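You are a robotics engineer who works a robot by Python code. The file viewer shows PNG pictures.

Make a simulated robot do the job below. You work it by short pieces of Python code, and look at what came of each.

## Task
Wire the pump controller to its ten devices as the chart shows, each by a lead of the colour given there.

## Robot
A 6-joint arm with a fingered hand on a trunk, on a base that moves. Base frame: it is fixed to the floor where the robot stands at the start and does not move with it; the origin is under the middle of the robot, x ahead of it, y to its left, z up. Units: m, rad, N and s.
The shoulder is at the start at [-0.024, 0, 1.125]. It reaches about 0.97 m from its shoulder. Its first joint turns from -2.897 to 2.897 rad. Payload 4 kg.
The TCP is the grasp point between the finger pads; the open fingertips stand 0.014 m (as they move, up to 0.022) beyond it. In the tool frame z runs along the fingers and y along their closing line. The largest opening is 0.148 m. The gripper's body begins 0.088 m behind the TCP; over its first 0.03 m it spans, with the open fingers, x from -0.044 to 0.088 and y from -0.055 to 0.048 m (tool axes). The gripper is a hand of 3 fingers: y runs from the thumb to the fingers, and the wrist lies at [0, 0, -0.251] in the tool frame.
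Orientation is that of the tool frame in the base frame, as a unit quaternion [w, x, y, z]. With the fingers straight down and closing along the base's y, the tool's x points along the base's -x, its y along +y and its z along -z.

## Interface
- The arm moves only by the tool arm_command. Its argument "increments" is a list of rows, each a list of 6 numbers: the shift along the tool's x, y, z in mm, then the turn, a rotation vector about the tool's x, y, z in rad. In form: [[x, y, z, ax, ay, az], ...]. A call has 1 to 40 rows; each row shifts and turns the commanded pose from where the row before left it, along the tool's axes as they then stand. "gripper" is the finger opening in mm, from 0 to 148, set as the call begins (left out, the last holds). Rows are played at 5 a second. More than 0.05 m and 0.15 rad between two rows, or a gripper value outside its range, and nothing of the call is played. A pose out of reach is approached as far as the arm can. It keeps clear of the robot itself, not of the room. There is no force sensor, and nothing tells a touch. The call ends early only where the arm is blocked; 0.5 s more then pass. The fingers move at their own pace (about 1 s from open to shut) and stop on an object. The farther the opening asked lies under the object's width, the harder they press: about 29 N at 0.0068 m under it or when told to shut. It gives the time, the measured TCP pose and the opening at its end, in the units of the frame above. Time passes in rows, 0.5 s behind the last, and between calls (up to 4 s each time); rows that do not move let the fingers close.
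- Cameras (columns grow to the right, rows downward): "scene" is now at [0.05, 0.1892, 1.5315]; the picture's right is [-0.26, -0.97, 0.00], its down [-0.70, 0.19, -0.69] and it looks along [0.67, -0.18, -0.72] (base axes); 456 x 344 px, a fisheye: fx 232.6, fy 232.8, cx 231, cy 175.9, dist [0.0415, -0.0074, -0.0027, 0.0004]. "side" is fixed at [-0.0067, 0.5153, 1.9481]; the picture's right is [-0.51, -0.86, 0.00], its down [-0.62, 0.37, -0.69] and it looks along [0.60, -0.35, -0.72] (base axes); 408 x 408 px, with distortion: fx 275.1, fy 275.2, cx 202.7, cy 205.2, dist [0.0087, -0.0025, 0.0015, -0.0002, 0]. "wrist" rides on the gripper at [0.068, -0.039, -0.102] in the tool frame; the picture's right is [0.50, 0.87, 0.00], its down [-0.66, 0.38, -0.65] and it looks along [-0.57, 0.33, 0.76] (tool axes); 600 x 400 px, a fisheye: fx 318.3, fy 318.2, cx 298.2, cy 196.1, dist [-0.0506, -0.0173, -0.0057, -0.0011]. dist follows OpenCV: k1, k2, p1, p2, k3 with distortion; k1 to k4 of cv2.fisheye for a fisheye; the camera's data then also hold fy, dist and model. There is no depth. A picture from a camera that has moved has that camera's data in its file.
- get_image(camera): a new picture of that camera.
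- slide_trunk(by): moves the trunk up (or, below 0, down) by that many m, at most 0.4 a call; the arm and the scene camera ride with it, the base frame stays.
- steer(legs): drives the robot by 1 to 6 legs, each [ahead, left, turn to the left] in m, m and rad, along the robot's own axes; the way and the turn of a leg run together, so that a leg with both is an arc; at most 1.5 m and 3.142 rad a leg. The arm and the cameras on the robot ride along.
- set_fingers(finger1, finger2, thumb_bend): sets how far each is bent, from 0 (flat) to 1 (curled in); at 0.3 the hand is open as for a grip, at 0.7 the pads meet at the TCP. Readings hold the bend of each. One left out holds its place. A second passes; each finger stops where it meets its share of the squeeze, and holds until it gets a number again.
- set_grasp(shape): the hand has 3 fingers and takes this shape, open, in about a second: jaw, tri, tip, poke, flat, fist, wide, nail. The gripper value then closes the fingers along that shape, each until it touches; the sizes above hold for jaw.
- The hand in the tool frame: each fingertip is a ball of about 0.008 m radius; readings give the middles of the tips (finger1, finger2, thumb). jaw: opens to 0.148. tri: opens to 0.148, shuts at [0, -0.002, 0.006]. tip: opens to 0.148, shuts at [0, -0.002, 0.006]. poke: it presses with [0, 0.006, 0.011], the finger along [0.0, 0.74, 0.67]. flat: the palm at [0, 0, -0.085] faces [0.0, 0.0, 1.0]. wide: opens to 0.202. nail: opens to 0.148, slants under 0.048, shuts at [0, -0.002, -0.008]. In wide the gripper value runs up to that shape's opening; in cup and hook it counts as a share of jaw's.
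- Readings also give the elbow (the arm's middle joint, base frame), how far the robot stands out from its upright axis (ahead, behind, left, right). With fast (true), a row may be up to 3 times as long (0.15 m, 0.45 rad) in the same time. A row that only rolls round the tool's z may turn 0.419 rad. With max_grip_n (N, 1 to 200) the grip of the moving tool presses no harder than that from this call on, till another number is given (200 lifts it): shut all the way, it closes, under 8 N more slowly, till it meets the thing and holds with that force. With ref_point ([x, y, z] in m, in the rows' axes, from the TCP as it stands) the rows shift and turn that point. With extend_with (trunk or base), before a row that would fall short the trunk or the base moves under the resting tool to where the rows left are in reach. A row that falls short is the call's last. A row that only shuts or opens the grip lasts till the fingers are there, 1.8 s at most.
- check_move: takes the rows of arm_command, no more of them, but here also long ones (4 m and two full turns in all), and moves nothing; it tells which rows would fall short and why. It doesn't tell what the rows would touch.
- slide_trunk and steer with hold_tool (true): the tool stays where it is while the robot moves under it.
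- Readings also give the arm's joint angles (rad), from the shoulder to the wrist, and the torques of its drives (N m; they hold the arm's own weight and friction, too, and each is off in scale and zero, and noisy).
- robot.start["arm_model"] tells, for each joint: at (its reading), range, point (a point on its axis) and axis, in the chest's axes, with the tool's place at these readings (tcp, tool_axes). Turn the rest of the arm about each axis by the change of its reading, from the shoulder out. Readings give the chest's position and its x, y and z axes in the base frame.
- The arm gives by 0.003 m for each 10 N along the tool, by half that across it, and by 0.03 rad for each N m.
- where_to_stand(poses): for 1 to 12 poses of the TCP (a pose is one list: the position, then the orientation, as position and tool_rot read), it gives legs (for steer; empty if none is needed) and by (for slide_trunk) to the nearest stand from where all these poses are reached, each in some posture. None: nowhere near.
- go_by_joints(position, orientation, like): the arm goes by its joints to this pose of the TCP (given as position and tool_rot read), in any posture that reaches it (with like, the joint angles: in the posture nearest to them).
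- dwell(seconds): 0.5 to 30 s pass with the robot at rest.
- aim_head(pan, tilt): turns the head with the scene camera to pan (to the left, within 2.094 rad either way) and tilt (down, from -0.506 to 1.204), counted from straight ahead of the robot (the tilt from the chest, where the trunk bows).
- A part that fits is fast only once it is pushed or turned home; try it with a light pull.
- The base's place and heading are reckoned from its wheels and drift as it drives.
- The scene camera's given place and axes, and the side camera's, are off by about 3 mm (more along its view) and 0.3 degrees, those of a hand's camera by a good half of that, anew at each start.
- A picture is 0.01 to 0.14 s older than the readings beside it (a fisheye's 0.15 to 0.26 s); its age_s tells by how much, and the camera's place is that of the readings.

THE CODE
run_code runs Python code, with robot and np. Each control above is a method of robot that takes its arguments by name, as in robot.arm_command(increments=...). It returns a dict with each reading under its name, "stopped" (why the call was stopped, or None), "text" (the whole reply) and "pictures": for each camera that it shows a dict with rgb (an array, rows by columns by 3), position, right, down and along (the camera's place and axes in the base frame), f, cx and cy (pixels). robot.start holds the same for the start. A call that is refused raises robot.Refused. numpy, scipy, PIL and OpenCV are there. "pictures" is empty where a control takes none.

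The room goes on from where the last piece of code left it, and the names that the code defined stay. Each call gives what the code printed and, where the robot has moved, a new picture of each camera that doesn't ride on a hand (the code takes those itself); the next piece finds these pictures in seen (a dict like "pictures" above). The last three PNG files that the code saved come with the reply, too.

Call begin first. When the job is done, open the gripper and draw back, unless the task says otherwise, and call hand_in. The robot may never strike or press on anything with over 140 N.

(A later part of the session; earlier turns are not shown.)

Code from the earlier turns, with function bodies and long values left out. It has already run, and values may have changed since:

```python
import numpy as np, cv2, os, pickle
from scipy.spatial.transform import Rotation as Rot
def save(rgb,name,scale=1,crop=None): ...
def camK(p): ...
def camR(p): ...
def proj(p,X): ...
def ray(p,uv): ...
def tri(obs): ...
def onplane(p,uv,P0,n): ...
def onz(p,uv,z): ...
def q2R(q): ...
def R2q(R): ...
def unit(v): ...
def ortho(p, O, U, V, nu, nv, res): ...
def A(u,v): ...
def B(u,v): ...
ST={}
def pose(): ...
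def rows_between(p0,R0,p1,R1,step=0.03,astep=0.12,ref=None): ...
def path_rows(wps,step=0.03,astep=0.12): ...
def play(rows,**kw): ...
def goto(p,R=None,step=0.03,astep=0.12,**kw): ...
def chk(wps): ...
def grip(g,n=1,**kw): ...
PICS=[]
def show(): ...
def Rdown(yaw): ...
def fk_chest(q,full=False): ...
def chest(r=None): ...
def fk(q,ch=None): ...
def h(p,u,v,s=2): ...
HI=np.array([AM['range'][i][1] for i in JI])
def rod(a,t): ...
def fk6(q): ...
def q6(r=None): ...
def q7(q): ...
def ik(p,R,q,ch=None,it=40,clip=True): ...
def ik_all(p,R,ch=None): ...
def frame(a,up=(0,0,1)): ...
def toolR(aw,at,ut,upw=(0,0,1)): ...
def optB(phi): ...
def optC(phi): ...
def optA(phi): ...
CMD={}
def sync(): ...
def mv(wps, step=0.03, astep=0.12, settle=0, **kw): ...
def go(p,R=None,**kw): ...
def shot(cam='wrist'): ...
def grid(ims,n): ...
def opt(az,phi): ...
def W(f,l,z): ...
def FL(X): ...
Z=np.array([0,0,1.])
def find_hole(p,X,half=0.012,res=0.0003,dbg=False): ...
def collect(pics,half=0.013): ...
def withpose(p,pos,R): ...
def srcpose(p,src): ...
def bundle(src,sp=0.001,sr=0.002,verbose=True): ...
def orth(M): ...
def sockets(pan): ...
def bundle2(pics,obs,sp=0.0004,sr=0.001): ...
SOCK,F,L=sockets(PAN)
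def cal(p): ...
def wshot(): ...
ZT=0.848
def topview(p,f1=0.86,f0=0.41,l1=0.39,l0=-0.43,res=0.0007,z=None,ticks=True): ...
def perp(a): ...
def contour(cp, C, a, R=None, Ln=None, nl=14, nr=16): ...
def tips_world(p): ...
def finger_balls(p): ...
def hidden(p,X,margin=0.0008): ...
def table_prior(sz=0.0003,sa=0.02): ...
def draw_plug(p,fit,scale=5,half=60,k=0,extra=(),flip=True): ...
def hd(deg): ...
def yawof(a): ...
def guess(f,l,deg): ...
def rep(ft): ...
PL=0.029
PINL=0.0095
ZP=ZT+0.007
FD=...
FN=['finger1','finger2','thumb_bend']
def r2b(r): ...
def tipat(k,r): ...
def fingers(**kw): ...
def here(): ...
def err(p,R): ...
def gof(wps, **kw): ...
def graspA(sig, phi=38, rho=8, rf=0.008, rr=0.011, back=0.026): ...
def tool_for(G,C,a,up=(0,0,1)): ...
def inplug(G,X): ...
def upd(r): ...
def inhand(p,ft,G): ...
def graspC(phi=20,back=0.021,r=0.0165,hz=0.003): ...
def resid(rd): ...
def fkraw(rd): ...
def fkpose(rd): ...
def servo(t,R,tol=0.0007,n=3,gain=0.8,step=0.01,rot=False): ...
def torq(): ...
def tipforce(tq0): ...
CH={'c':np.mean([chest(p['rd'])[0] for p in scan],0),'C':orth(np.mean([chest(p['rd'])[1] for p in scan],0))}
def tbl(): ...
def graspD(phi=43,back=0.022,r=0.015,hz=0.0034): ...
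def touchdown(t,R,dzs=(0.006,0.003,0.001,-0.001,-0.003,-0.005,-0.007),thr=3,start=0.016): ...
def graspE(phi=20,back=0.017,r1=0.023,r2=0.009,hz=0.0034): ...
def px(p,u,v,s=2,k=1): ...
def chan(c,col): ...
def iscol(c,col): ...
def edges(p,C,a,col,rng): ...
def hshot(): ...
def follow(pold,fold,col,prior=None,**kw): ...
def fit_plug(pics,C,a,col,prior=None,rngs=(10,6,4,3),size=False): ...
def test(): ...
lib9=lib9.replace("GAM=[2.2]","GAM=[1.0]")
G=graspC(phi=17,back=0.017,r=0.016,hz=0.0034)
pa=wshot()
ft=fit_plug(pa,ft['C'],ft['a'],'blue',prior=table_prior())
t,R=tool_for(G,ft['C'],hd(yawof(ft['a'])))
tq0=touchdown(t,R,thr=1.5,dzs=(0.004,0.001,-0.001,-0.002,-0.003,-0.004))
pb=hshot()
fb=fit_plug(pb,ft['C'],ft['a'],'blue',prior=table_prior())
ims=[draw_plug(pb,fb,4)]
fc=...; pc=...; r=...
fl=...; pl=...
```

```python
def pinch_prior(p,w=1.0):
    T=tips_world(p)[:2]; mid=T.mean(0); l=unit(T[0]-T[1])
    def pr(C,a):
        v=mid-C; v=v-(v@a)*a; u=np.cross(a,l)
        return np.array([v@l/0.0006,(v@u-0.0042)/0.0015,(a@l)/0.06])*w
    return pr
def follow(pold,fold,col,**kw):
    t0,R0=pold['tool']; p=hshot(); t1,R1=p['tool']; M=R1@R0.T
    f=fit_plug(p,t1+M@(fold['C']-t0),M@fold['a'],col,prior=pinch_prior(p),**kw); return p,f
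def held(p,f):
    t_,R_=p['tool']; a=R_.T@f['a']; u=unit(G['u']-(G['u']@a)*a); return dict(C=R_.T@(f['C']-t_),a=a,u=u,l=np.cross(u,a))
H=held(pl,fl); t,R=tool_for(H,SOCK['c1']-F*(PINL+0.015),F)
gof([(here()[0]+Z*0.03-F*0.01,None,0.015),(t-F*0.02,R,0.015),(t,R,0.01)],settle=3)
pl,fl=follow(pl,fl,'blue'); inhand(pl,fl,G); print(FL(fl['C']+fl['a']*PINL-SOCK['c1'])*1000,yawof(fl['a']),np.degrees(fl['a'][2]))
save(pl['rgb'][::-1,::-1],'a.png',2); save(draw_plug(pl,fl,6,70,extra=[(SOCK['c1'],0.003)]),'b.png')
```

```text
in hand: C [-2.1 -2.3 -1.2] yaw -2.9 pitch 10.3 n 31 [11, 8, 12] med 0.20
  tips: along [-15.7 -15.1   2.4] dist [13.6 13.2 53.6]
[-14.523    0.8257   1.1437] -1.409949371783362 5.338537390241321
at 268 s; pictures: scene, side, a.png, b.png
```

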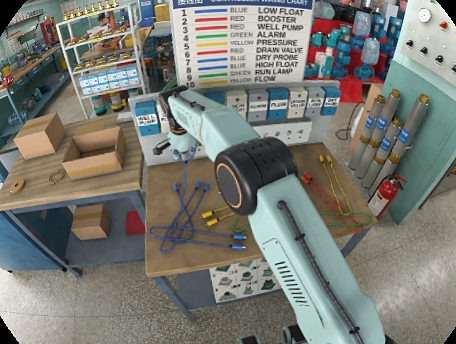

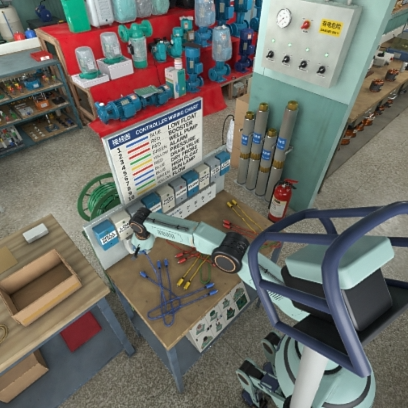

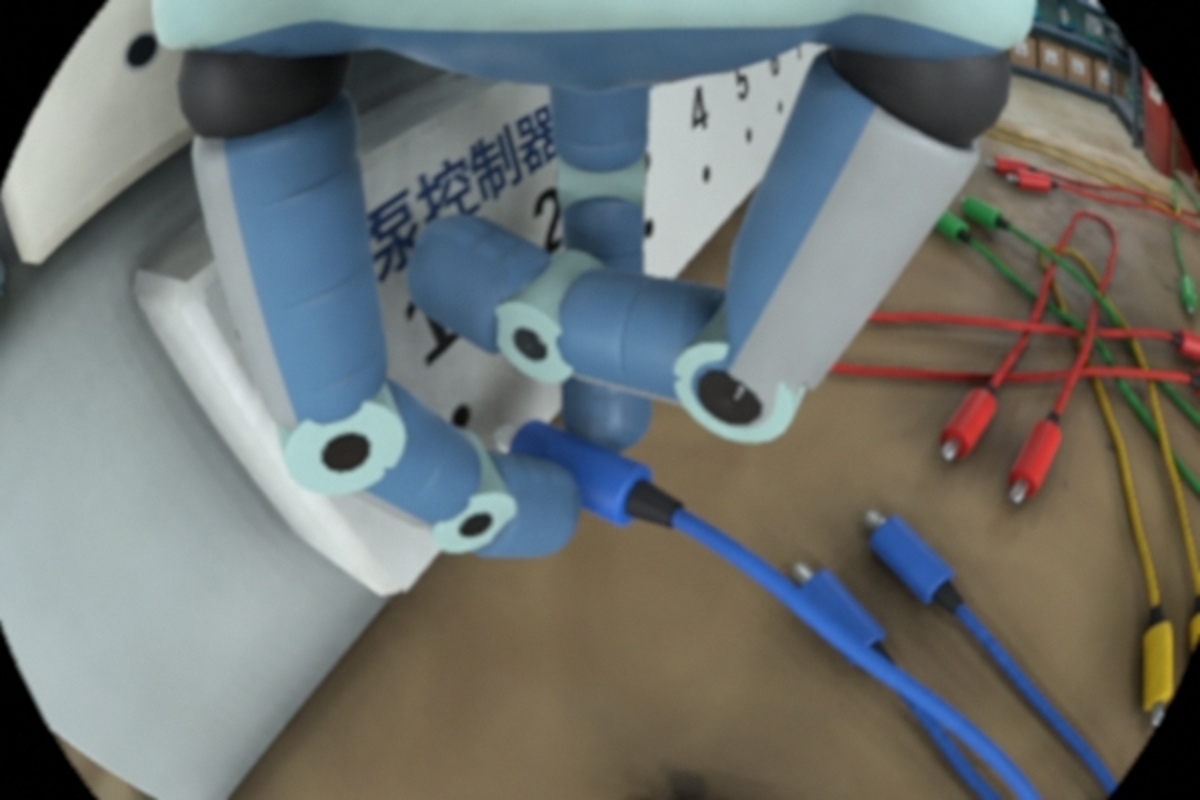

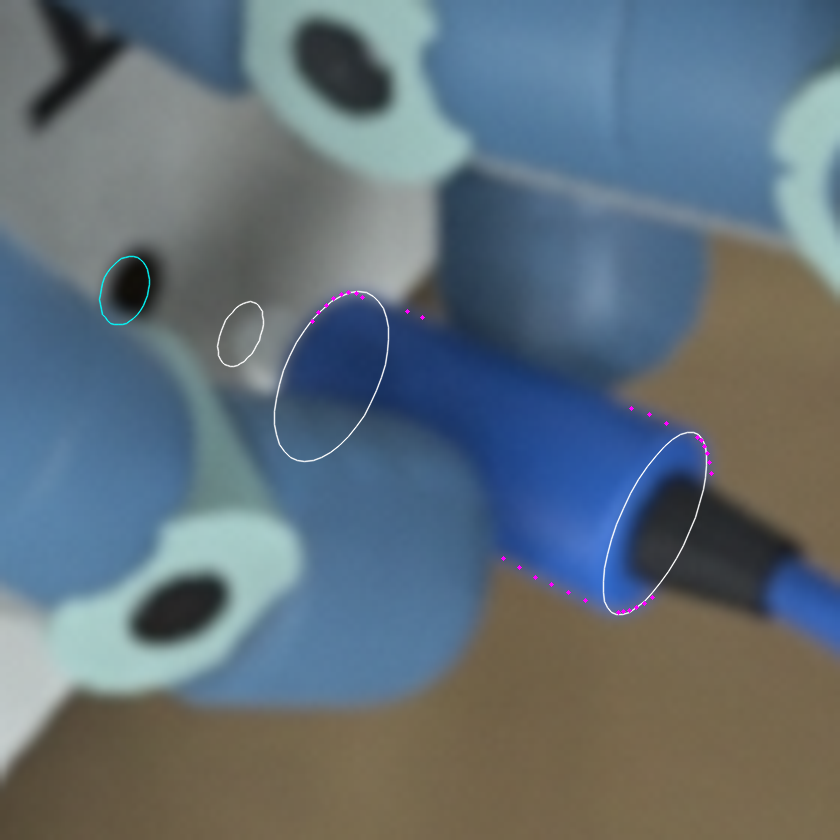

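```python
G=graspC(phi=24,back=0.018,r=0.016,hz=0.0034)
Hh=held(pl,fl); Pp=np.mean(ST['r']['fingertips'][:2],0)
R=toolR(hd(8),G['a'],G['u']); t=W(0.72,0.30,ZP+0.0034)-R@Pp
gof([(here()[0]-F*0.04,None,0.015),(t+Z*0.05,R,0.015)])
tq0=touchdown(t,R,thr=2.5,dzs=(0.006,0.003,0.001,-0.001,-0.002,-0.003,-0.004))
pb=hshot(); t_,R_=pb['tool']; fb=fit_plug(pb,t_+R_@(Pp+G['a']*0.0155-G['u']*0.0034),R_@G['a'],'blue',prior=table_prior()); inhand(pb,fb,G)
ims=[draw_plug(pb,fb,4)]
grip_=upd(robot.arm_command(increments=[[0]*6],max_grip_n=18))
r=fingers(finger1=0.70,finger2=0.70); print(r['bend'],inplug(G,r['fingertips'])[:2].round(1).tolist(),tipforce(tq0).round(1))
pl,fl=follow(pb,fb,'blue'); inhand(pl,fl,G); ims.append(draw_plug(pl,fl,4))
for dz in (0.008,0.03,0.04):
    go(CMD['p']+Z*dz,step=0.008,settle=2); pl,fl=follow(pl,fl,'blue'); inhand(pl,fl,G); print(inplug(G,ST['r']['fingertips']).round(1).tolist()); ims.append(draw_plug(pl,fl,4))
save(grid(ims,3),'a.png')
```

```text
0.006 [0.1 0.9 5.8] [ 0.5 -0.5 -1.1]
   0.003 [ 0.6 -0.3  4.6] [ 0.1 -0.4 -0.1]
   0.001 [ 0.2 -0.1  1.5] [1.7 0.5 0. ]
   -0.001 [0.2 0.2 0.8] [1.3 0.4 4.2]
  in hand: C [-3.4 -1.  -3.2] yaw -1.3 pitch -0.5 n 31 [11, 8, 12] med 0.11
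  tips: along [-15.6 -15.3 -13.3] dist [12.3 14.2 55.5]
[0.67, 0.65, 1.0] [[-20.2, 11.3, 0.1], [-18.3, -13.5, -0.8]] [ 1.9 -0.9  6.6]
  in hand: C [-2.6 -0.5 -4.3] yaw 1.1 pitch 1.6 n 30 [9, 9, 12] med 0.16
  tips: along [-17.2 -15.9 -13.9] dist [13.1 13.3 56.2]
  in hand: C [-11.5   4.4  -7.8] yaw -3.4 pitch -20.3 n 29 [17, 0, 12] med 0.23
  tips: along [ -7.   -8.9 -29.6] dist [12.2 12.2 55. ]
[[-13.8, 9.2, 5.1], [-17.7, -4.5, 2.7], [-20.5, 0.3, 53.8]]
  in hand: C [-11.2   8.3  -7.9] yaw 26.3 pitch -26.1 n 0 [0, 0, 0] med 9.00
  tips: along [-13.3 -13.3 -36.8] dist [ 7.7  7.7 51.7]
[[-23.5, 9.1, 1.3], [-16.8, -2.0, 2.1], [-18.6, 0.1, 54.6]]
  in hand: C [-11.2   8.3  -7.9] yaw 26.3 pitch -26.1 n 0 [0, 0, 0] med 9.00
  tips: along [-13.3 -13.3 -36.5] dist [ 7.7  7.7 50.7]
[[-23.5, 9.1, 1.3], [-16.8, -2.0, 2.1], [-18.4, -0.4, 53.6]]
at 285 s; pictures: scene, side, a.png
```

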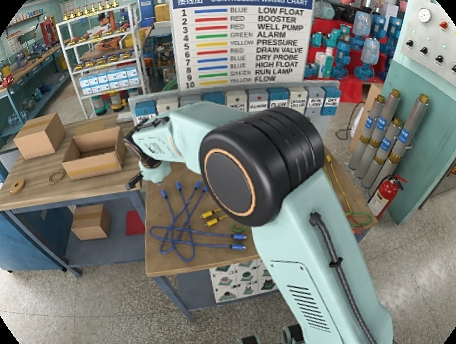

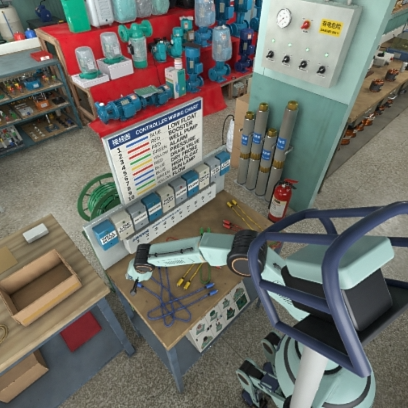

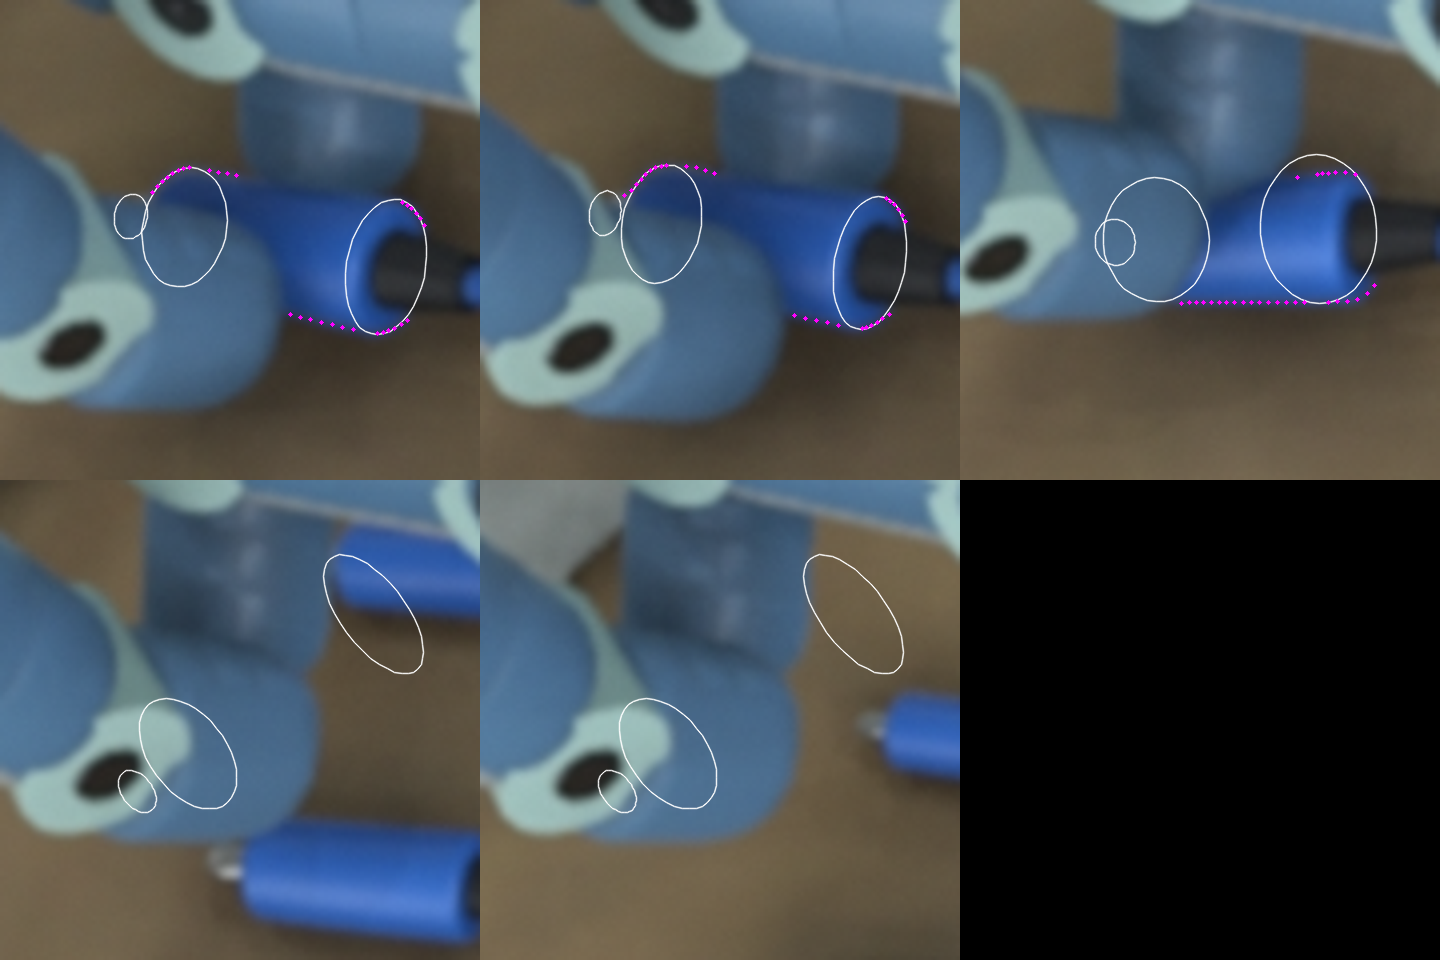

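```python
def tp_(): 
    T=np.array(ST['r']['fingertips']); return [(round(float(T[i]@FD[k])*1000,1),round(T[i][2]*1000,1)) for i,k in enumerate(FN)],ST['r']['bend']
upd(robot.set_grasp(shape='nail')); grip(60,3); grip(34,6); print('nail',*tp_())
fingers(thumb_bend=1.0); fingers(thumb_bend=1.0); print('thumb',*tp_()); ims=[wshot()['rgb']]
for b in (0.68,0.70,0.72,0.75,0.78,0.72,0.68,0.66,0.72):
    fingers(finger1=b,finger2=b); print(b,*tp_()); ims.append(wshot()['rgb'])
save(grid([i[::-1,::-1][120:320,100:400] for i in ims],4),'a.png',1.3)
```

```text
nail [(24.4, np.float64(-8.4)), (23.9, np.float64(-8.1)), (25.0, np.float64(-7.7))] [0.66, 0.66, 0.54]
thumb [(24.4, np.float64(-8.4)), (23.9, np.float64(-8.1)), (-28.8, np.float64(-37.4))] [0.66, 0.66, 1.0]
0.68 [(7.4, np.float64(-2.3)), (8.2, np.float64(-3.1)), (-27.9, np.float64(-39.7))] [0.73, 0.73, 1.0]
0.7 [(8.0, np.float64(5.6)), (9.0, np.float64(5.1)), (-27.9, np.float64(-39.7))] [0.7, 0.7, 1.0]
0.72 [(6.4, np.float64(3.9)), (6.9, np.float64(5.2)), (-27.9, np.float64(-39.7))] [0.71, 0.71, 1.0]
0.75 [(5.6, np.float64(3.8)), (5.8, np.float64(3.0)), (-27.3, np.float64(-42.3))] [0.72, 0.72, 1.0]
0.78 [(4.0, np.float64(1.8)), (4.2, np.float64(1.1)), (-27.3, np.float64(-42.3))] [0.73, 0.73, 1.0]
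0.72 [(6.4, np.float64(4.3)), (6.9, np.float64(4.6)), (-27.3, np.float64(-42.3))] [0.71, 0.71, 1.0]
0.68 [(12.6, np.float64(6.0)), (11.4, np.float64(6.2)), (-27.3, np.float64(-42.3))] [0.68, 0.68, 1.0]
0.66 [(14.7, np.float64(5.8)), (15.6, np.float64(6.8)), (-27.3, np.float64(-42.3))] [0.66, 0.66, 1.0]
0.72 [(7.1, np.float64(3.8)), (7.7, np.float64(5.1)), (-27.0, np.float64(-40.9))] [0.71, 0.71, 1.0]
at 303 s; pictures: scene, side, a.png
```

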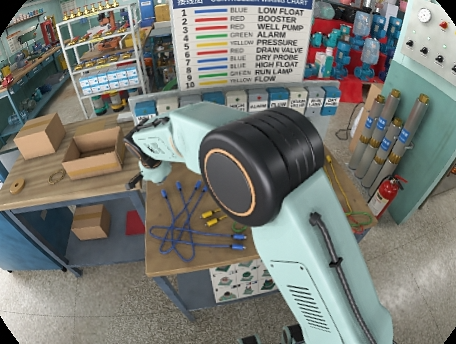

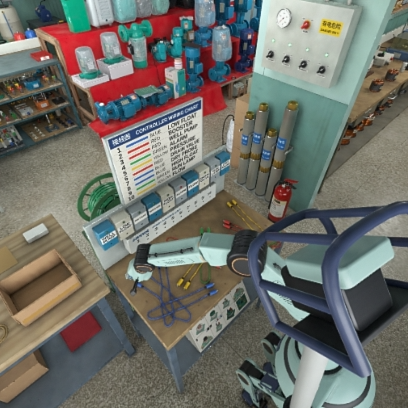

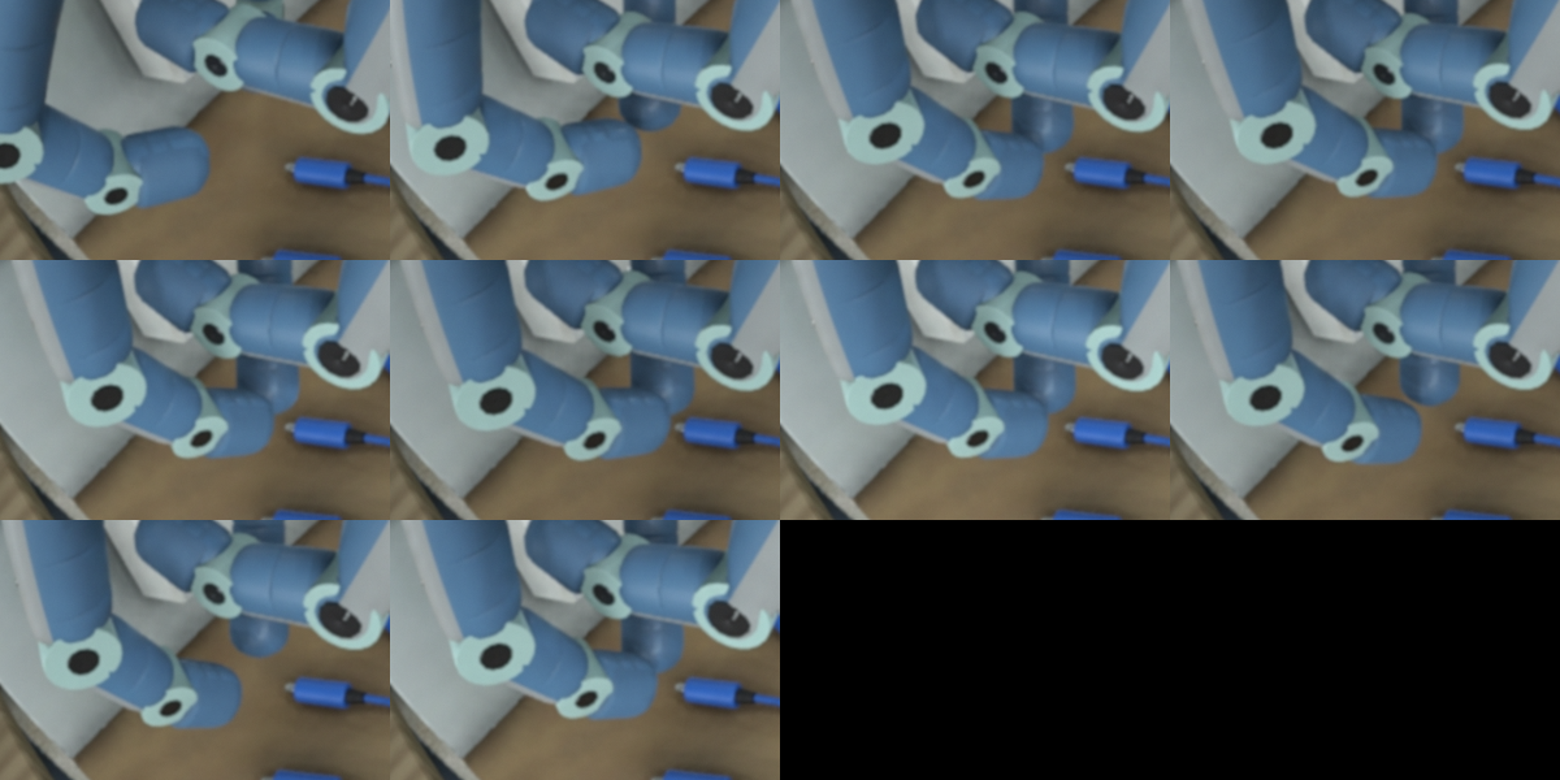

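```python
def tp_(): 
    T=np.array(ST['r']['fingertips']); return [(round(float(T[i]@FD[k])*1000,1),round(float(T[i][2])*1000,1)) for i,k in enumerate(FN)],ST['r']['bend']
upd(robot.arm_command(increments=[[0]*6],max_grip_n=12))
ims=[]
for shape,b in (('nail',0.72),('nail',0.76),('nail',0.85),('nail',1.0),('jaw',1.0)):
    upd(robot.set_grasp(shape=shape)); grip(60,3); grip(34,6)
    fingers(thumb_bend=1.0); fingers(thumb_bend=1.0); a0=tp_()
    fingers(finger1=b,finger2=b); a1=tp_(); upd(robot.dwell(seconds=1)); print(shape,b,a0,'->',a1,tp_()); ims.append(wshot()['rgb'])
    fingers(finger1=0.5,finger2=0.5)
save(grid([i[::-1,::-1][120:320,100:400] for i in ims],3),'a.png',1.5)
```

```text
nail 0.72 ([(25.9, -8.2), (24.2, -8.0), (-26.8, -42.2)], [0.65, 0.66, 1.0]) -> ([(14.4, -4.3), (12.1, -3.8), (-27.8, -38.5)], [0.71, 0.71, 1.0]) ([(8.2, 0.3), (5.9, -1.4), (-26.8, -42.4)], [0.72, 0.73, 1.0])
nail 0.76 ([(23.8, -8.6), (24.5, -7.7), (-27.2, -41.8)], [0.66, 0.66, 1.0]) -> ([(12.7, -5.3), (13.4, -5.1), (-27.6, -39.3)], [0.71, 0.72, 1.0]) ([(6.0, -0.9), (6.4, -0.9), (-27.5, -42.4)], [0.73, 0.73, 1.0])
nail 0.85 ([(23.9, -8.3), (24.7, -7.7), (-27.7, -42.5)], [0.66, 0.66, 1.0]) -> ([(12.6, -4.6), (13.2, -4.8), (-26.5, -40.0)], [0.71, 0.71, 1.0]) ([(6.1, -5.5), (6.1, -6.4), (-26.6, -43.1)], [0.74, 0.74, 1.0])
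nail 1.0 ([(25.0, -8.3), (23.7, -8.4), (-27.0, -42.2)], [0.66, 0.66, 1.0]) -> ([(7.4, -18.2), (7.3, -16.8), (-28.5, -39.9)], [0.78, 0.77, 1.0]) ([(6.5, -18.9), (7.0, -19.3), (-27.6, -42.9)], [0.79, 0.78, 1.0])
jaw 1.0 ([(24.8, 5.9), (24.2, 6.4), (-26.5, -37.9)], [0.61, 0.61, 1.0]) -> ([(5.2, -2.5), (5.4, -2.1), (-27.7, -41.3)], [0.73, 0.74, 1.0]) ([(5.2, -3.7), (5.1, -3.5), (-26.9, -42.8)], [0.74, 0.74, 1.0])
at 361 s; pictures: scene, side, a.png
```

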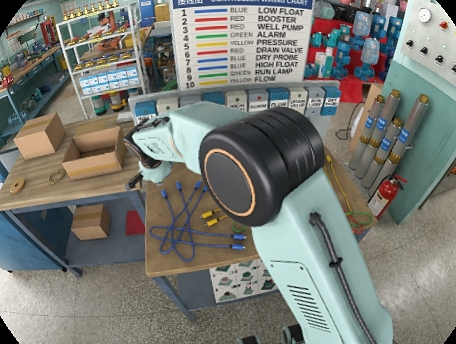

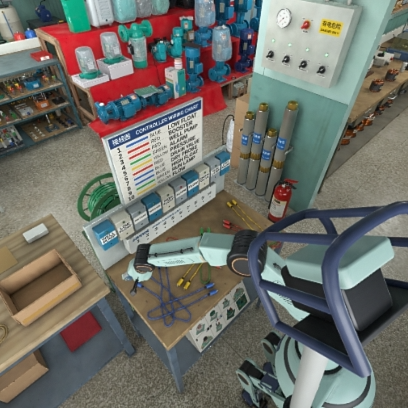

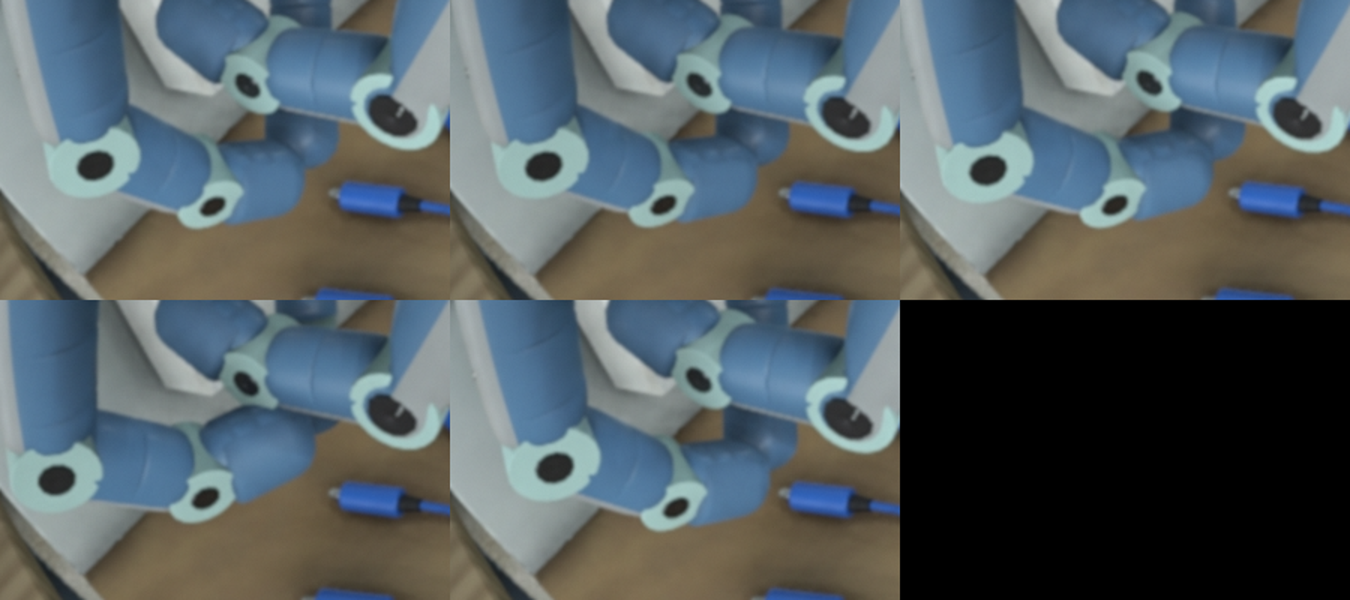

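```python
lib10=r'''
def blobs(p,col,f0,l0,half=0.05,res=0.0005):
    n=int(2*half/res); im=ortho(p,W(f0+half,l0+half,ZP+0.002),-L,-F,n,n,res).astype(np.float32)
    m=iscol(cv2.GaussianBlur(im,(0,0),1.0),col).astype(np.uint8)
    k=int(0.0095/res)|1; m2=cv2.morphologyEx(m,cv2.MORPH_OPEN,cv2.getStructuringElement(cv2.MORPH_ELLIPSE,(k,k)))
    nn,lab,st,cen=cv2.connectedComponentsWithStats(m2); out=[]
    for i in range(1,nn):
        ys,xs=np.nonzero(lab==i); area=len(xs)*res*res
        if area<0.00015: continue
        P=np.c_[f0+half-ys*res,l0+half-xs*res]; c=P.mean(0); w,v=np.linalg.eigh(np.cov((P-c).T))
        out.append((c[0],c[1],np.degrees(np.arctan2(v[1,1],v[0,1])),area))
    return out
def locate(p,col,f,l,yaw,half=0.04):
    B=blobs(p,col,f,l,half)
    B=sorted(B,key=lambda b:np.hypot(b[0]-f,b[1]-l))
    if B and B[0][3]<0.0009:
        b=B[0]; y=yaw+((b[2]-yaw+90)%180-90)
        c=[fit_plug(p,*guess(b[0],b[1],yy),col,prior=table_prior()) for yy in (y,yaw)]
    else: c=[]
    c.append(fit_plug(p,*guess(f,l,yaw),col,prior=table_prior()))
    return max(c,key=lambda ft:ft['n']/(0.3+ft['med']))
def mid(ft): m=FL(ft['C']-ft['a']*PL/2); return float(m[0]),float(m[1]),yawof(ft['a'])
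def gripn(n): return upd(robot.arm_command(increments=[[0]*6],max_grip_n=n))
def state(p,f):
    t_,R_=p['tool']; C=R_.T@(f['C']-t_); a=R_.T@f['a']; T=inplug(G,np.array(p['rd']['fingertips'])[:2]); m=np.mean(p['rd']['fingertips'][:2],0)
    v=m-C; s_=v@a; off=(v-s_*a)@G['u']
    print('   C',inplug(G,C).round(1),'yaw %.1f pitch %.1f | back %.1f offset %.1f | tips'%(np.degrees(np.arcsin(a@G['l'])),np.degrees(np.arcsin(a@G['u'])),-s_*1000,off*1000),T.round(1).tolist(),'n',f['kinds'],'%.2f'%f['med'])
    return off
'''
open('lib10.py','w').write(lib10); exec(lib10)
def pinch_prior(p,w=1.0):
    T=tips_world(p)[:2]; mid_=T.mean(0); l=unit(T[0]-T[1])
    def pr(C,a):
        v=mid_-C; v=v-(v@a)*a; u=np.cross(a,l)
        return np.array([v@l/0.0006,(v@u-0.002)/0.005,(a@l)/0.08])*w
    return pr
upd(robot.set_grasp(shape='jaw')); fingers(finger1=0.55,finger2=0.55,thumb_bend=1.0); fingers(finger1=r2b(0.0235),finger2=r2b(0.0235),thumb_bend=1.0)
G=graspC(phi=18,back=0.021,r=0.016,hz=0.0034)
t,R=tool_for(G,*guess(0.71,0.305,10)); gof([(t+Z*0.035,R)],settle=3)
pa=wshot(); ft=locate(pa,'blue',0.71,0.305,10); rep(ft)
t,R=tool_for(G,ft['C'],hd(yawof(ft['a'])))
tq0=touchdown(t,R,thr=1.5,dzs=(0.004,0.001,-0.001,-0.002,-0.003,-0.004))
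pb=hshot(); fb=fit_plug(pb,ft['C'],ft['a'],'blue',prior=table_prior()); state(pb,fb)
ims=[draw_plug(pb,fb,4)]
gripn(6); fingers(finger1=0.66,finger2=0.66); print(tipforce(tq0).round(1))
pl=hshot(); fl=fit_plug(pl,fb['C'],fb['a'],'blue',prior=table_prior()); state(pl,fl); ims.append(draw_plug(pl,fl,4))
gripn(20); fingers(finger1=1.0,finger2=1.0); print(tipforce(tq0).round(1))
pl,fl=follow(pl,fl,'blue'); state(pl,fl); ims.append(draw_plug(pl,fl,4))
for dz in (0.008,0.03,0.05):
    go(CMD['p']+Z*dz,step=0.008,settle=2); pl,fl=follow(pl,fl,'blue'); state(pl,fl); ims.append(draw_plug(pl,fl,4))
    if ST['r']['finger_gap']<0.005: break
save(grid(ims,3),'a.png')
```

```text
plug mid [0.7223 0.3007 0.8548] yaw 17.5 pitch -0.1 n 53 [36, 5, 12] med 0.12 [0. 0.]
   0.004 [-0.5 -0.3  3.2] [-0.1 -0.2  0.2]
   0.001 [ 1.4 -0.4  1. ] [ 0.  -0.3  0.4]
   -0.001 [ 1.5 -0.3 -0.7] [0.7 0.  1.1]
   -0.002 [ 1.4 -0.5 -1. ] [0.9 0.3 3.6]
   C [-1.6  1.3  1.1] yaw 0.6 pitch 0.2 | back 15.0 offset 3.5 | tips [[-16.5, 22.1, 4.3], [-16.7, -21.1, 4.7]] n [31, 19, 12] 0.12
[1.9 0.8 5.3]
   C [-2.   1.7  0.6] yaw 0.8 pitch -0.3 | back 15.3 offset 4.0 | tips [[-17.8, 20.8, 4.6], [-16.7, -21.1, 4.7]] n [29, 18, 12] 0.18
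[2.4 1.1 5.8]
   C [-2.1 -2.5 -2.1] yaw -17.3 pitch -6.1 | back 22.4 offset 4.4 | tips [[-19.3, 16.0, 3.0], [-26.5, -7.4, 6.4]] n [8, 18, 3] 0.52
   C [-14.5  -4.2  -0. ] yaw -31.0 pitch -11.5 | back 18.8 offset 3.1 | tips [[-26.2, 12.7, 1.5], [-31.1, 0.9, 12.1]] n [1, 0, 11] 2.56
   C [-17.7  -8.3   6.1] yaw -48.1 pitch 1.1 | back 20.1 offset 1.5 | tips [[-25.2, 11.8, 1.9], [-35.0, 3.3, 12.6]] n [0, 0, 0] 9.00
   C [-17.7  -8.3   6.1] yaw -48.1 pitch 1.1 | back 20.1 offset 1.5 | tips [[-25.2, 11.8, 1.9], [-35.0, 3.3, 12.6]] n [0, 0, 0] 9.00
at 380 s; pictures: scene, side, a.png
```

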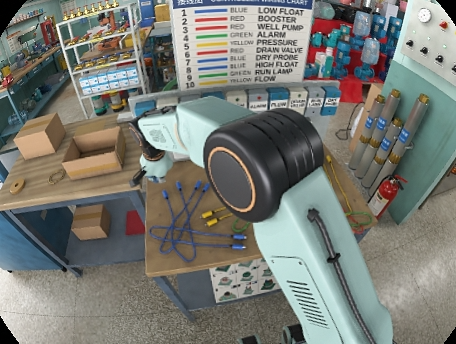

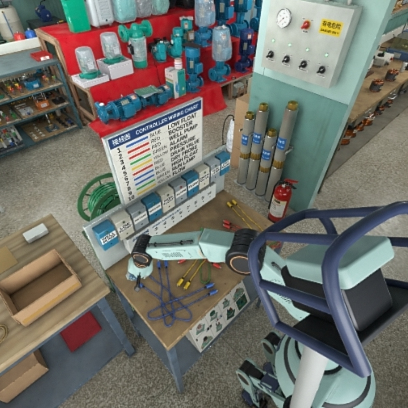

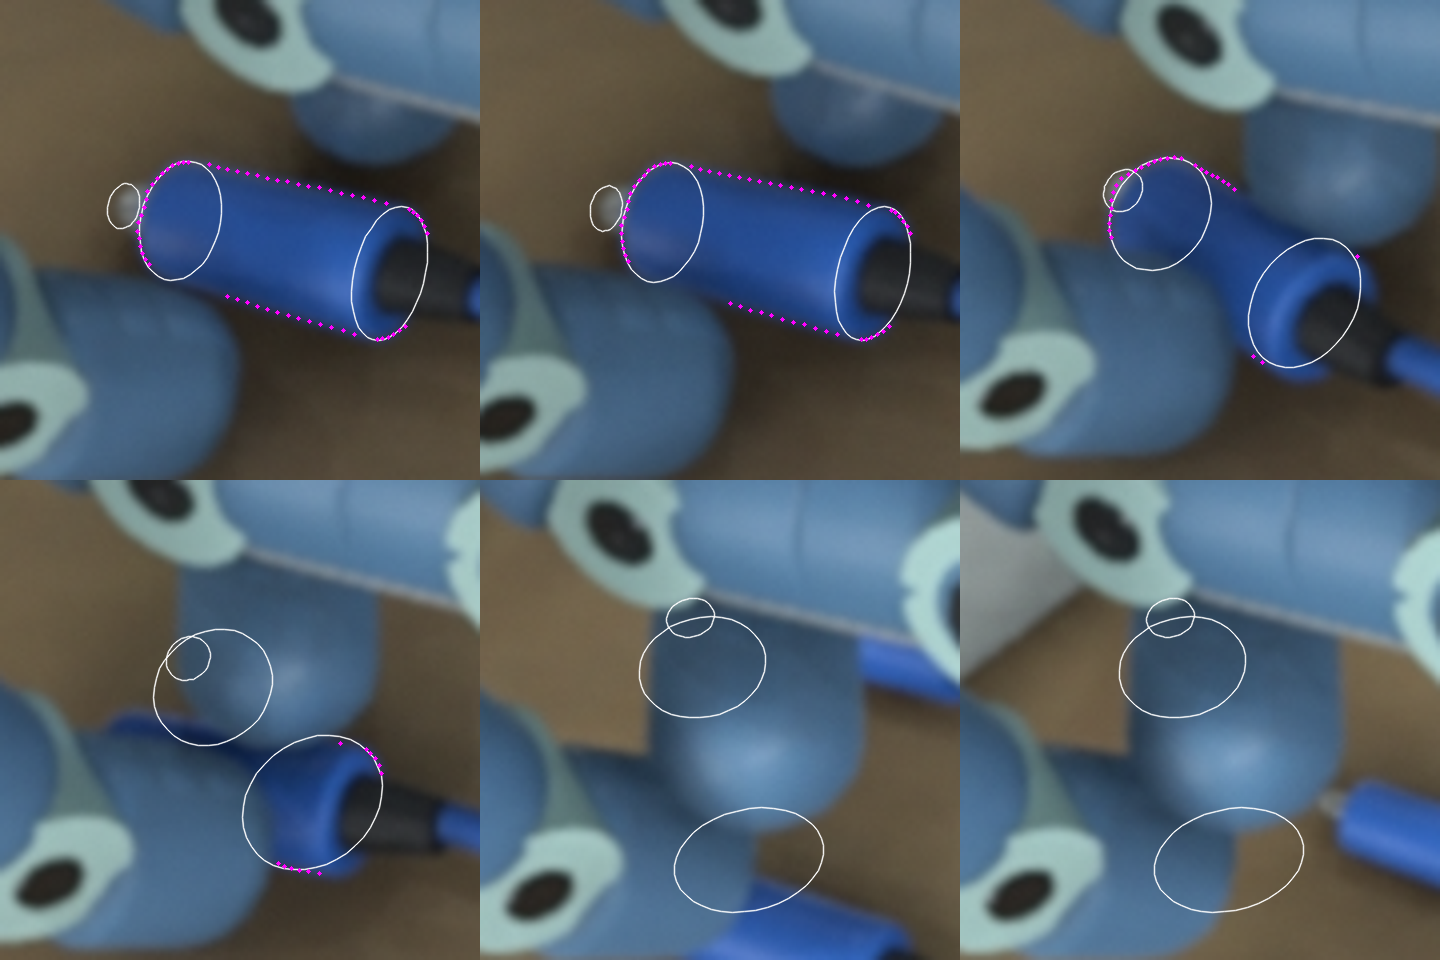

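```python
fingers(finger1=0.5,finger2=0.5); gripn(200)
upd(robot.set_grasp(shape='nail')); grip(60,3); grip(30,6); fingers(thumb_bend=1.0); fingers(thumb_bend=1.0); print(tp_())
def probe_height(phi,f=0.79,l=0.31):
    a,u=optC(phi); R=toolR(F,a,u); P=np.mean(ST['r']['fingertips'][:2],0); t=W(f,l,ZT+0.010)-R@P
    gof([(t+Z*0.04,R)]); tq0=touchdown(t,R,thr=5,dzs=(0.006,0.004,0.002,0.001,0,-0.001,-0.002,-0.003,-0.004,-0.005,-0.006))
    print(tp_()); p=wshot(); go(CMD['p']+Z*0.03); return p
pp1=probe_height(0,0.755,0.235+0.1)
save(pp1['rgb'][::-1,::-1],'a.png',2)
```

```text
([(22.2, -8.1), (23.1, -8.0), (-28.2, -38.1)], [0.67, 0.67, 0.99])
OFF TARGET [-7.6873 -8.9571 12.1021] 0.09283736307506357 time_s: 391.1
position: [0.6365, 0.4919, 0.9029]
tool_rot: [0.015, 0.593, 0.804, 0.03]
finger_gap: 0.0253
shape: fingers
bend: [0.67, 0.67, 1.0]
fingertips: [[0.0194, 0.0107, -0.0081], [-0.0202, 0.0112, -0.008], [-0.0008, 0.0282, -0.0381]]
joint angles: [-0.52, 1.166, 0.0, 0.267, -0.103, 1.492, 0.436]
joint torques: [-2.52, -26.23, -0.67, -9.25, -0.12, -0.08, 0.01]
elbow: [0.3636, 0.2548, 1.1156]

Traceback (most recent call last):
  File "code51", line 8, in <module>
    pp1=probe_height(0,0.755,0.235+0.1)
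  File "code51", line 6, in probe_height
    gof([(t+Z*0.04,R)]); tq0=touchdown(t,R,thr=5,dzs=(0.006,0.004,0.002,0.001,0,-0.001,-0.002,-0.003,-0.004,-0.005,-0.006))
    ~~~^^^^^^^^^^^^^^^^
RuntimeError: move failed
at 391 s; pictures: scene, side
```

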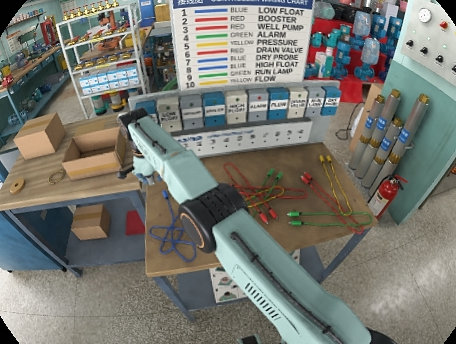

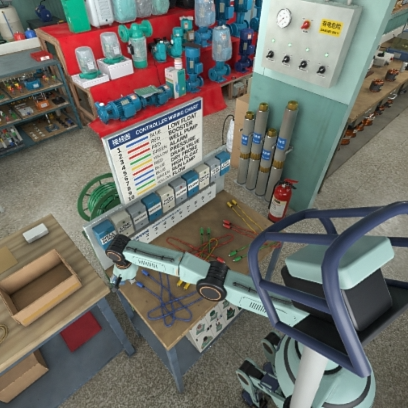

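```python
lib11=r'''
def simpath(wps,q=None,p0=None,R0=None):
    q=q6() if q is None else q; p0=CMD['p'] if p0 is None else p0; R0=CMD['R'] if R0 is None else R0; Q=[]; ch=(CH['c'],CH['C'])
    for w in wps:
        p1=np.asarray(w[0],float); R1=R0 if w[1] is None else w[1]; rv=Rot.from_matrix(R0.T@R1).as_rotvec()
        n=max(1,int(np.ceil(max(np.linalg.norm(p1-p0)/0.03,np.linalg.norm(rv)/0.1))))
        for i in range(1,n+1):
            q,e=ik(p0+(p1-p0)*i/n+CH['b'],R0@Rot.from_rotvec(rv*i/n).as_matrix(),q,ch); Q.append(q)
            if e>0.001 or q[2]<min(0.4,q6()[2]-0.02) or np.any(np.abs(q[[3,4,5]])>HI[[3,4,5]]-0.03): return False,np.array(Q)
        p0,R0=p1,R1
    return True,np.array(Q)
def mv(wps,step=0.03,astep=0.12,settle=0,check=True,**kw):
    if check:
        ok,Q=simpath(wps)
        if not ok: raise RuntimeError('out of reach %s'%Q[-1])
    p0,R0=CMD['p'],CMD['R']; rows=[]
    for w in wps:
        p1=np.asarray(w[0],float); R1=R0 if w[1] is None else w[1]
        rows+=rows_between(p0,R0,p1,R1,w[2] if len(w)>2 else step,astep); p0,R0=p1,R1
    rows+=[[0]*6]*settle
    r=play(rows,**kw)
    CMD['p'],CMD['R']=p0,R0
    p,R=pose(); e=np.linalg.norm(p-p0); ea=np.linalg.norm(Rot.from_matrix(R.T@R0).as_rotvec())
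    if r.get('stopped') or e>0.012 or ea>0.06:
        print('OFF TARGET',(p-p0)*1000,ea,r['text'][:300]); sync(); raise RuntimeError('move failed')
    return r
'''
open('lib11.py','w').write(lib11); exec(lib11)
print(ST['r']['text'][-500:])
go(W(0.66,0.28,0.97),toolR(F,*optC(10)),settle=2); print(FL(pose()[0]-CMD['p'])*1000, Rot.from_matrix(pose()[1]@CMD['R'].T).as_rotvec())
```

```text
lbow: [0.3636, 0.2548, 1.1156]
out of reach, approached as far as the arm can: row 4 (row 4: the arm is stretched; short by 0.018 m and 0.087 rad)
joints allow a turn about the tool's z of: [2.443, -3.316]
trunk travel left (down, up): [-0.215, 0.102]
robot x, y, heading: [0.1194, 0.0143, 0.223]
stands out: [0.657, 0.305, 0.439, 0.26]
chest position: [0.055, 0.0007, 1.0679]
chest axes: [[0.9609, 0.2163, -0.1727], [-0.2196, 0.9756, 0.0002], [0.1686, 0.0378, 0.985]]
head pan, tilt: [-0.201, 0.801]
[ 0.4469 -0.788  -0.1   ] [-0.004   0.0001  0.0044]
at 393 s; pictures: scene, side
```

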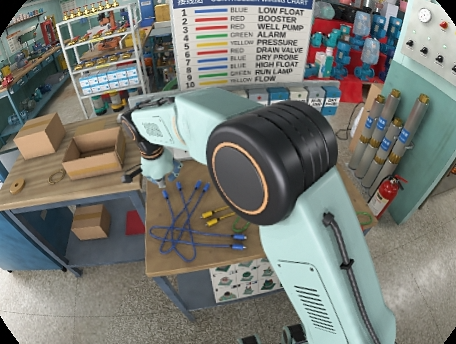

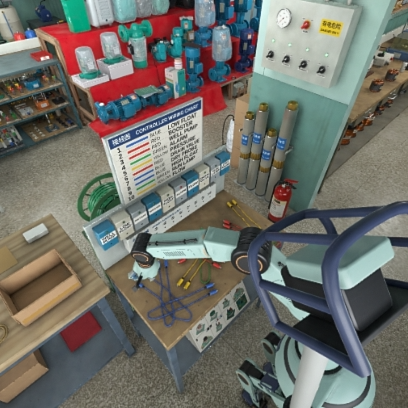

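```python
go(W(0.5,0.0,0.97),toolR(F,*optC(0)))
pp1=probe_height(0,0.475,-0.015)
pp2=probe_height(18,0.475,-0.015)
save(np.hstack([pp1['rgb'][::-1,::-1][120:340,100:400],pp2['rgb'][::-1,::-1][120:340,100:400]]),'a.png',2.5)
```

```text
0.006 [ 0.4 -0.3  6. ] [ 0.4 -0.3  0. ]
   0.004 [ 0.8 -0.5  4.1] [ 1.1 -0.9 -1. ]
   0.002 [0.9 0.7 1.8] [ 2.  -0.6 -2.2]
   0.001 [0.4 0.7 1.6] [ 1.6 -0.4 -2.1]
   0 [ 0.6  0.6 -0.3] [ 1.1 -1.1 -1.3]
   -0.001 [ 0.4 -0.1 -1.4] [ 2.  -1.9 -2.9]
   -0.002 [ 0.8  0.1 -1.5] [ 1.9 -0.2  1.6]
   -0.003 [ 0.1 -0.2 -1.9] [3.2 1.5 2.2]
   -0.004 [ 1.4 -0.1 -1.6] [ 2.5 -0.2  2.6]
   -0.005 [ 1.4 -0.1 -2.3] [ 1.5 -0.5  7.7]
([(23.1, -8.9), (22.0, -9.7), (-28.2, -38.1)], [0.67, 0.68, 1.0])
   0.006 [ 0.2 -0.4  6.2] [ 1.3  0.7 -2.1]
   0.004 [-1.7  0.4  4.3] [ 0.8  0.5 -0.9]
   0.002 [-1.3  0.4  2.2] [ 1.1  0.5 -1.4]
   0.001 [-1.1  0.2  1.5] [ 1.   0.7 -1.1]
   0 [-1.7  0.2  0.7] [ 2.1  1.1 -1.2]
   -0.001 [-0.6 -0.6  0.5] [-0.3  1.1  1.5]
   -0.002 [-0.7 -0.6  0.4] [2.5 0.8 1.9]
   -0.003 [-0.6  0.5 -0.3] [ 2.7 -1.5  4.1]
   -0.004 [-0.6 -0.2 -0.3] [1.3 1.8 8. ]
([(23.7, -8.7), (23.6, -9.2), (-28.2, -38.1)], [0.67, 0.67, 0.99])
at 413 s; pictures: scene, side, a.png
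```

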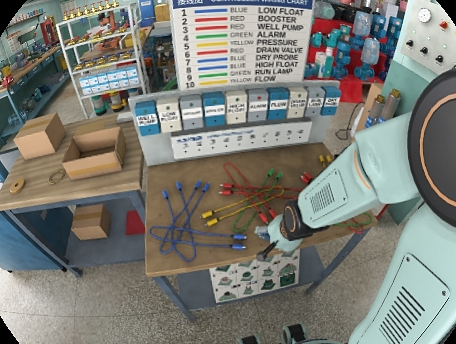

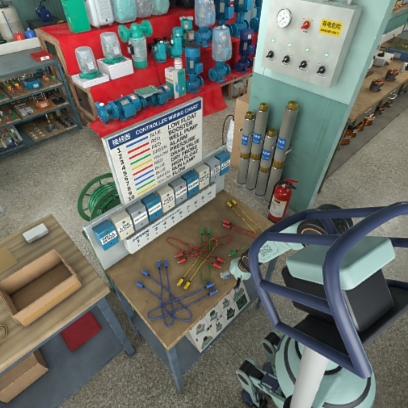

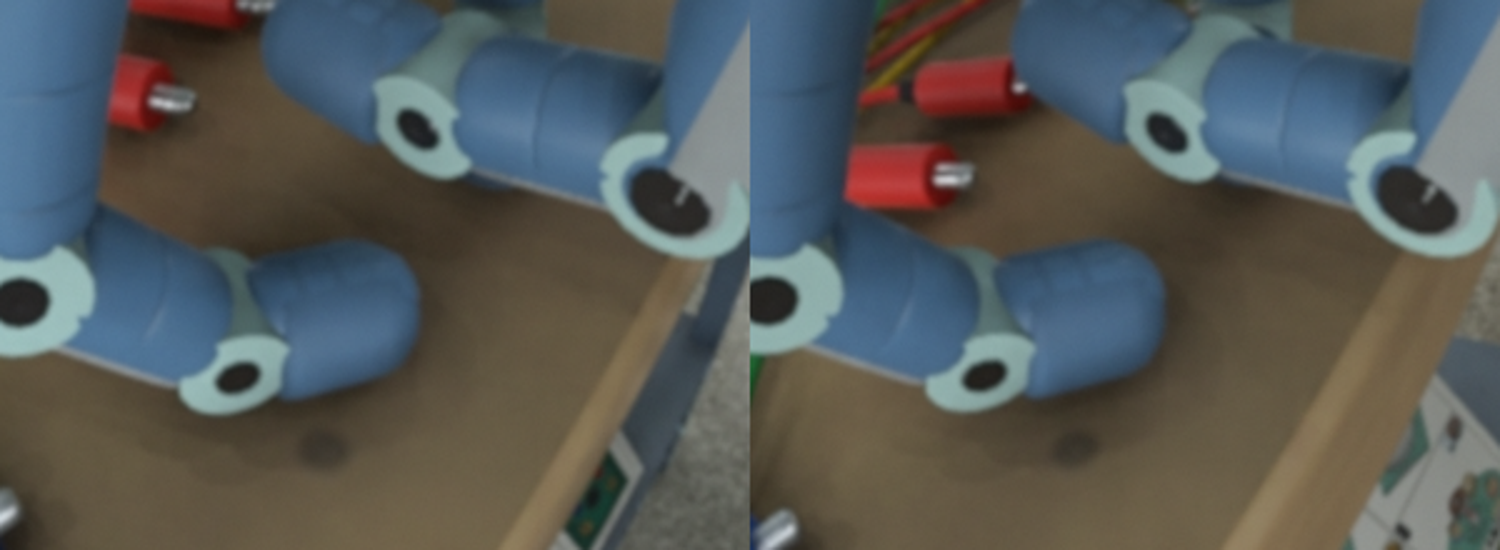

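```python
upd(robot.set_grasp(shape='jaw')); fingers(finger1=0.55,finger2=0.55,thumb_bend=1.0); fingers(finger1=0.645,finger2=0.645,thumb_bend=1.0); print(tp_())
def probe_height(phi,f,l,P):
    a,u=optC(phi); R=toolR(F,a,u); t=W(f,l,ZT+0.010)-R@P
    gof([(t+Z*0.02,R),(t+Z*0.005,R)]); tq0=torq(); base=CMD['p']-Z*0.005; o=[]
    for dz in (0.002,0,-0.001,-0.002,-0.003,-0.004,-0.005,-0.006):
        go(base+Z*dz,step=0.005); fz=tipforce(tq0)[2]; o.append((round(float(err(t,R)[0][2])+10,1),round(float(fz),1)))
        if fz>6: break
    print(phi,o); go(CMD['p']+Z*0.02)
P_=np.array([0,0.0092,0.006])
for phi in (-10,0,10,18,28): probe_height(phi,0.475,-0.015,P_)
```

```text
([(18.2, 5.0), (18.7, 5.4), (21.1, 8.0)], [0.64, 0.64, 0.66])
-10 [(11.0, 1.7), (9.6, 3.4), (10.7, 10.0)]
0 [(11.1, -0.9), (9.5, 0.4), (9.6, 4.8), (10.4, 9.4)]
10 [(10.6, 0.3), (9.8, 6.2)]
18 [(10.9, 3.7), (10.4, 10.0)]
Traceback (most recent call last):
  File "code54", line 11, in <module>
    for phi in (-10,0,10,18,28): probe_height(phi,0.475,-0.015,P_)
                                 ~~~~~~~~~~~~^^^^^^^^^^^^^^^^^^^^^
  File "code54", line 5, in probe_height
    gof([(t+Z*0.02,R),(t+Z*0.005,R)]); tq0=torq(); base=CMD['p']-Z*0.005; o=[]
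    ~~~^^^^^^^^^^^^^^^^^^^^^^^^^^^^^^
RuntimeError: out of reach [-0.0047  0.0507  2.5656 -0.0212 -0.1807  0.0121]
at 431 s; pictures: scene, side
```

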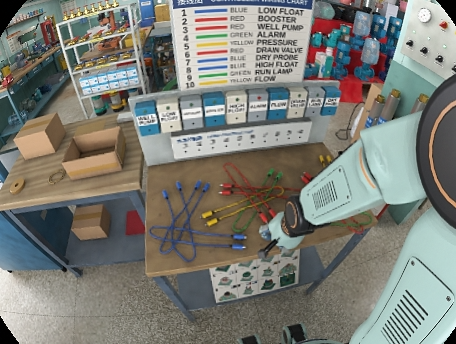

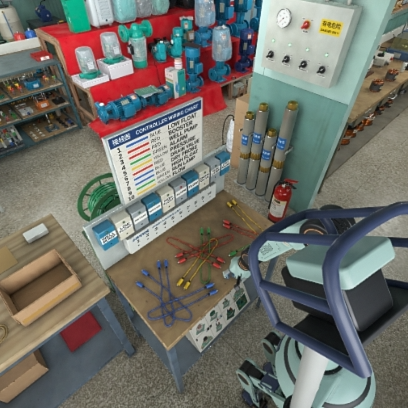

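```python
def preshape(r_=0.0235):
    if ST['r']['bend'][2]<0.95 or ST['r']['shape']!='fingers':
        fingers(finger1=0.5,finger2=0.5)
        for i in range(4):
            fingers(thumb_bend=1.0)
            if ST['r']['bend'][2]>0.96: break
    fingers(finger1=r2b(r_),finger2=r2b(r_))
go(CMD['p']+Z*0.02); preshape(0.0185); print(tp_())
for phi in (18,10,0,-10): probe_height(phi,0.48,-0.015,P_)
```

```text
([(19.5, 6.3), (19.6, 5.9), (-27.4, -39.6)], [0.63, 0.63, 1.0])
18 [(10.7, 3.3), (11.0, 9.9)]
10 [(10.7, 0.6), (10.0, 5.1), (11.3, 10.0)]
0 [(10.9, -1.9), (9.6, 1.1), (10.2, 7.5)]
-10 [(10.8, 0.1), (10.2, 3.4), (10.5, 9.4)]
at 447 s; pictures: scene, side
```

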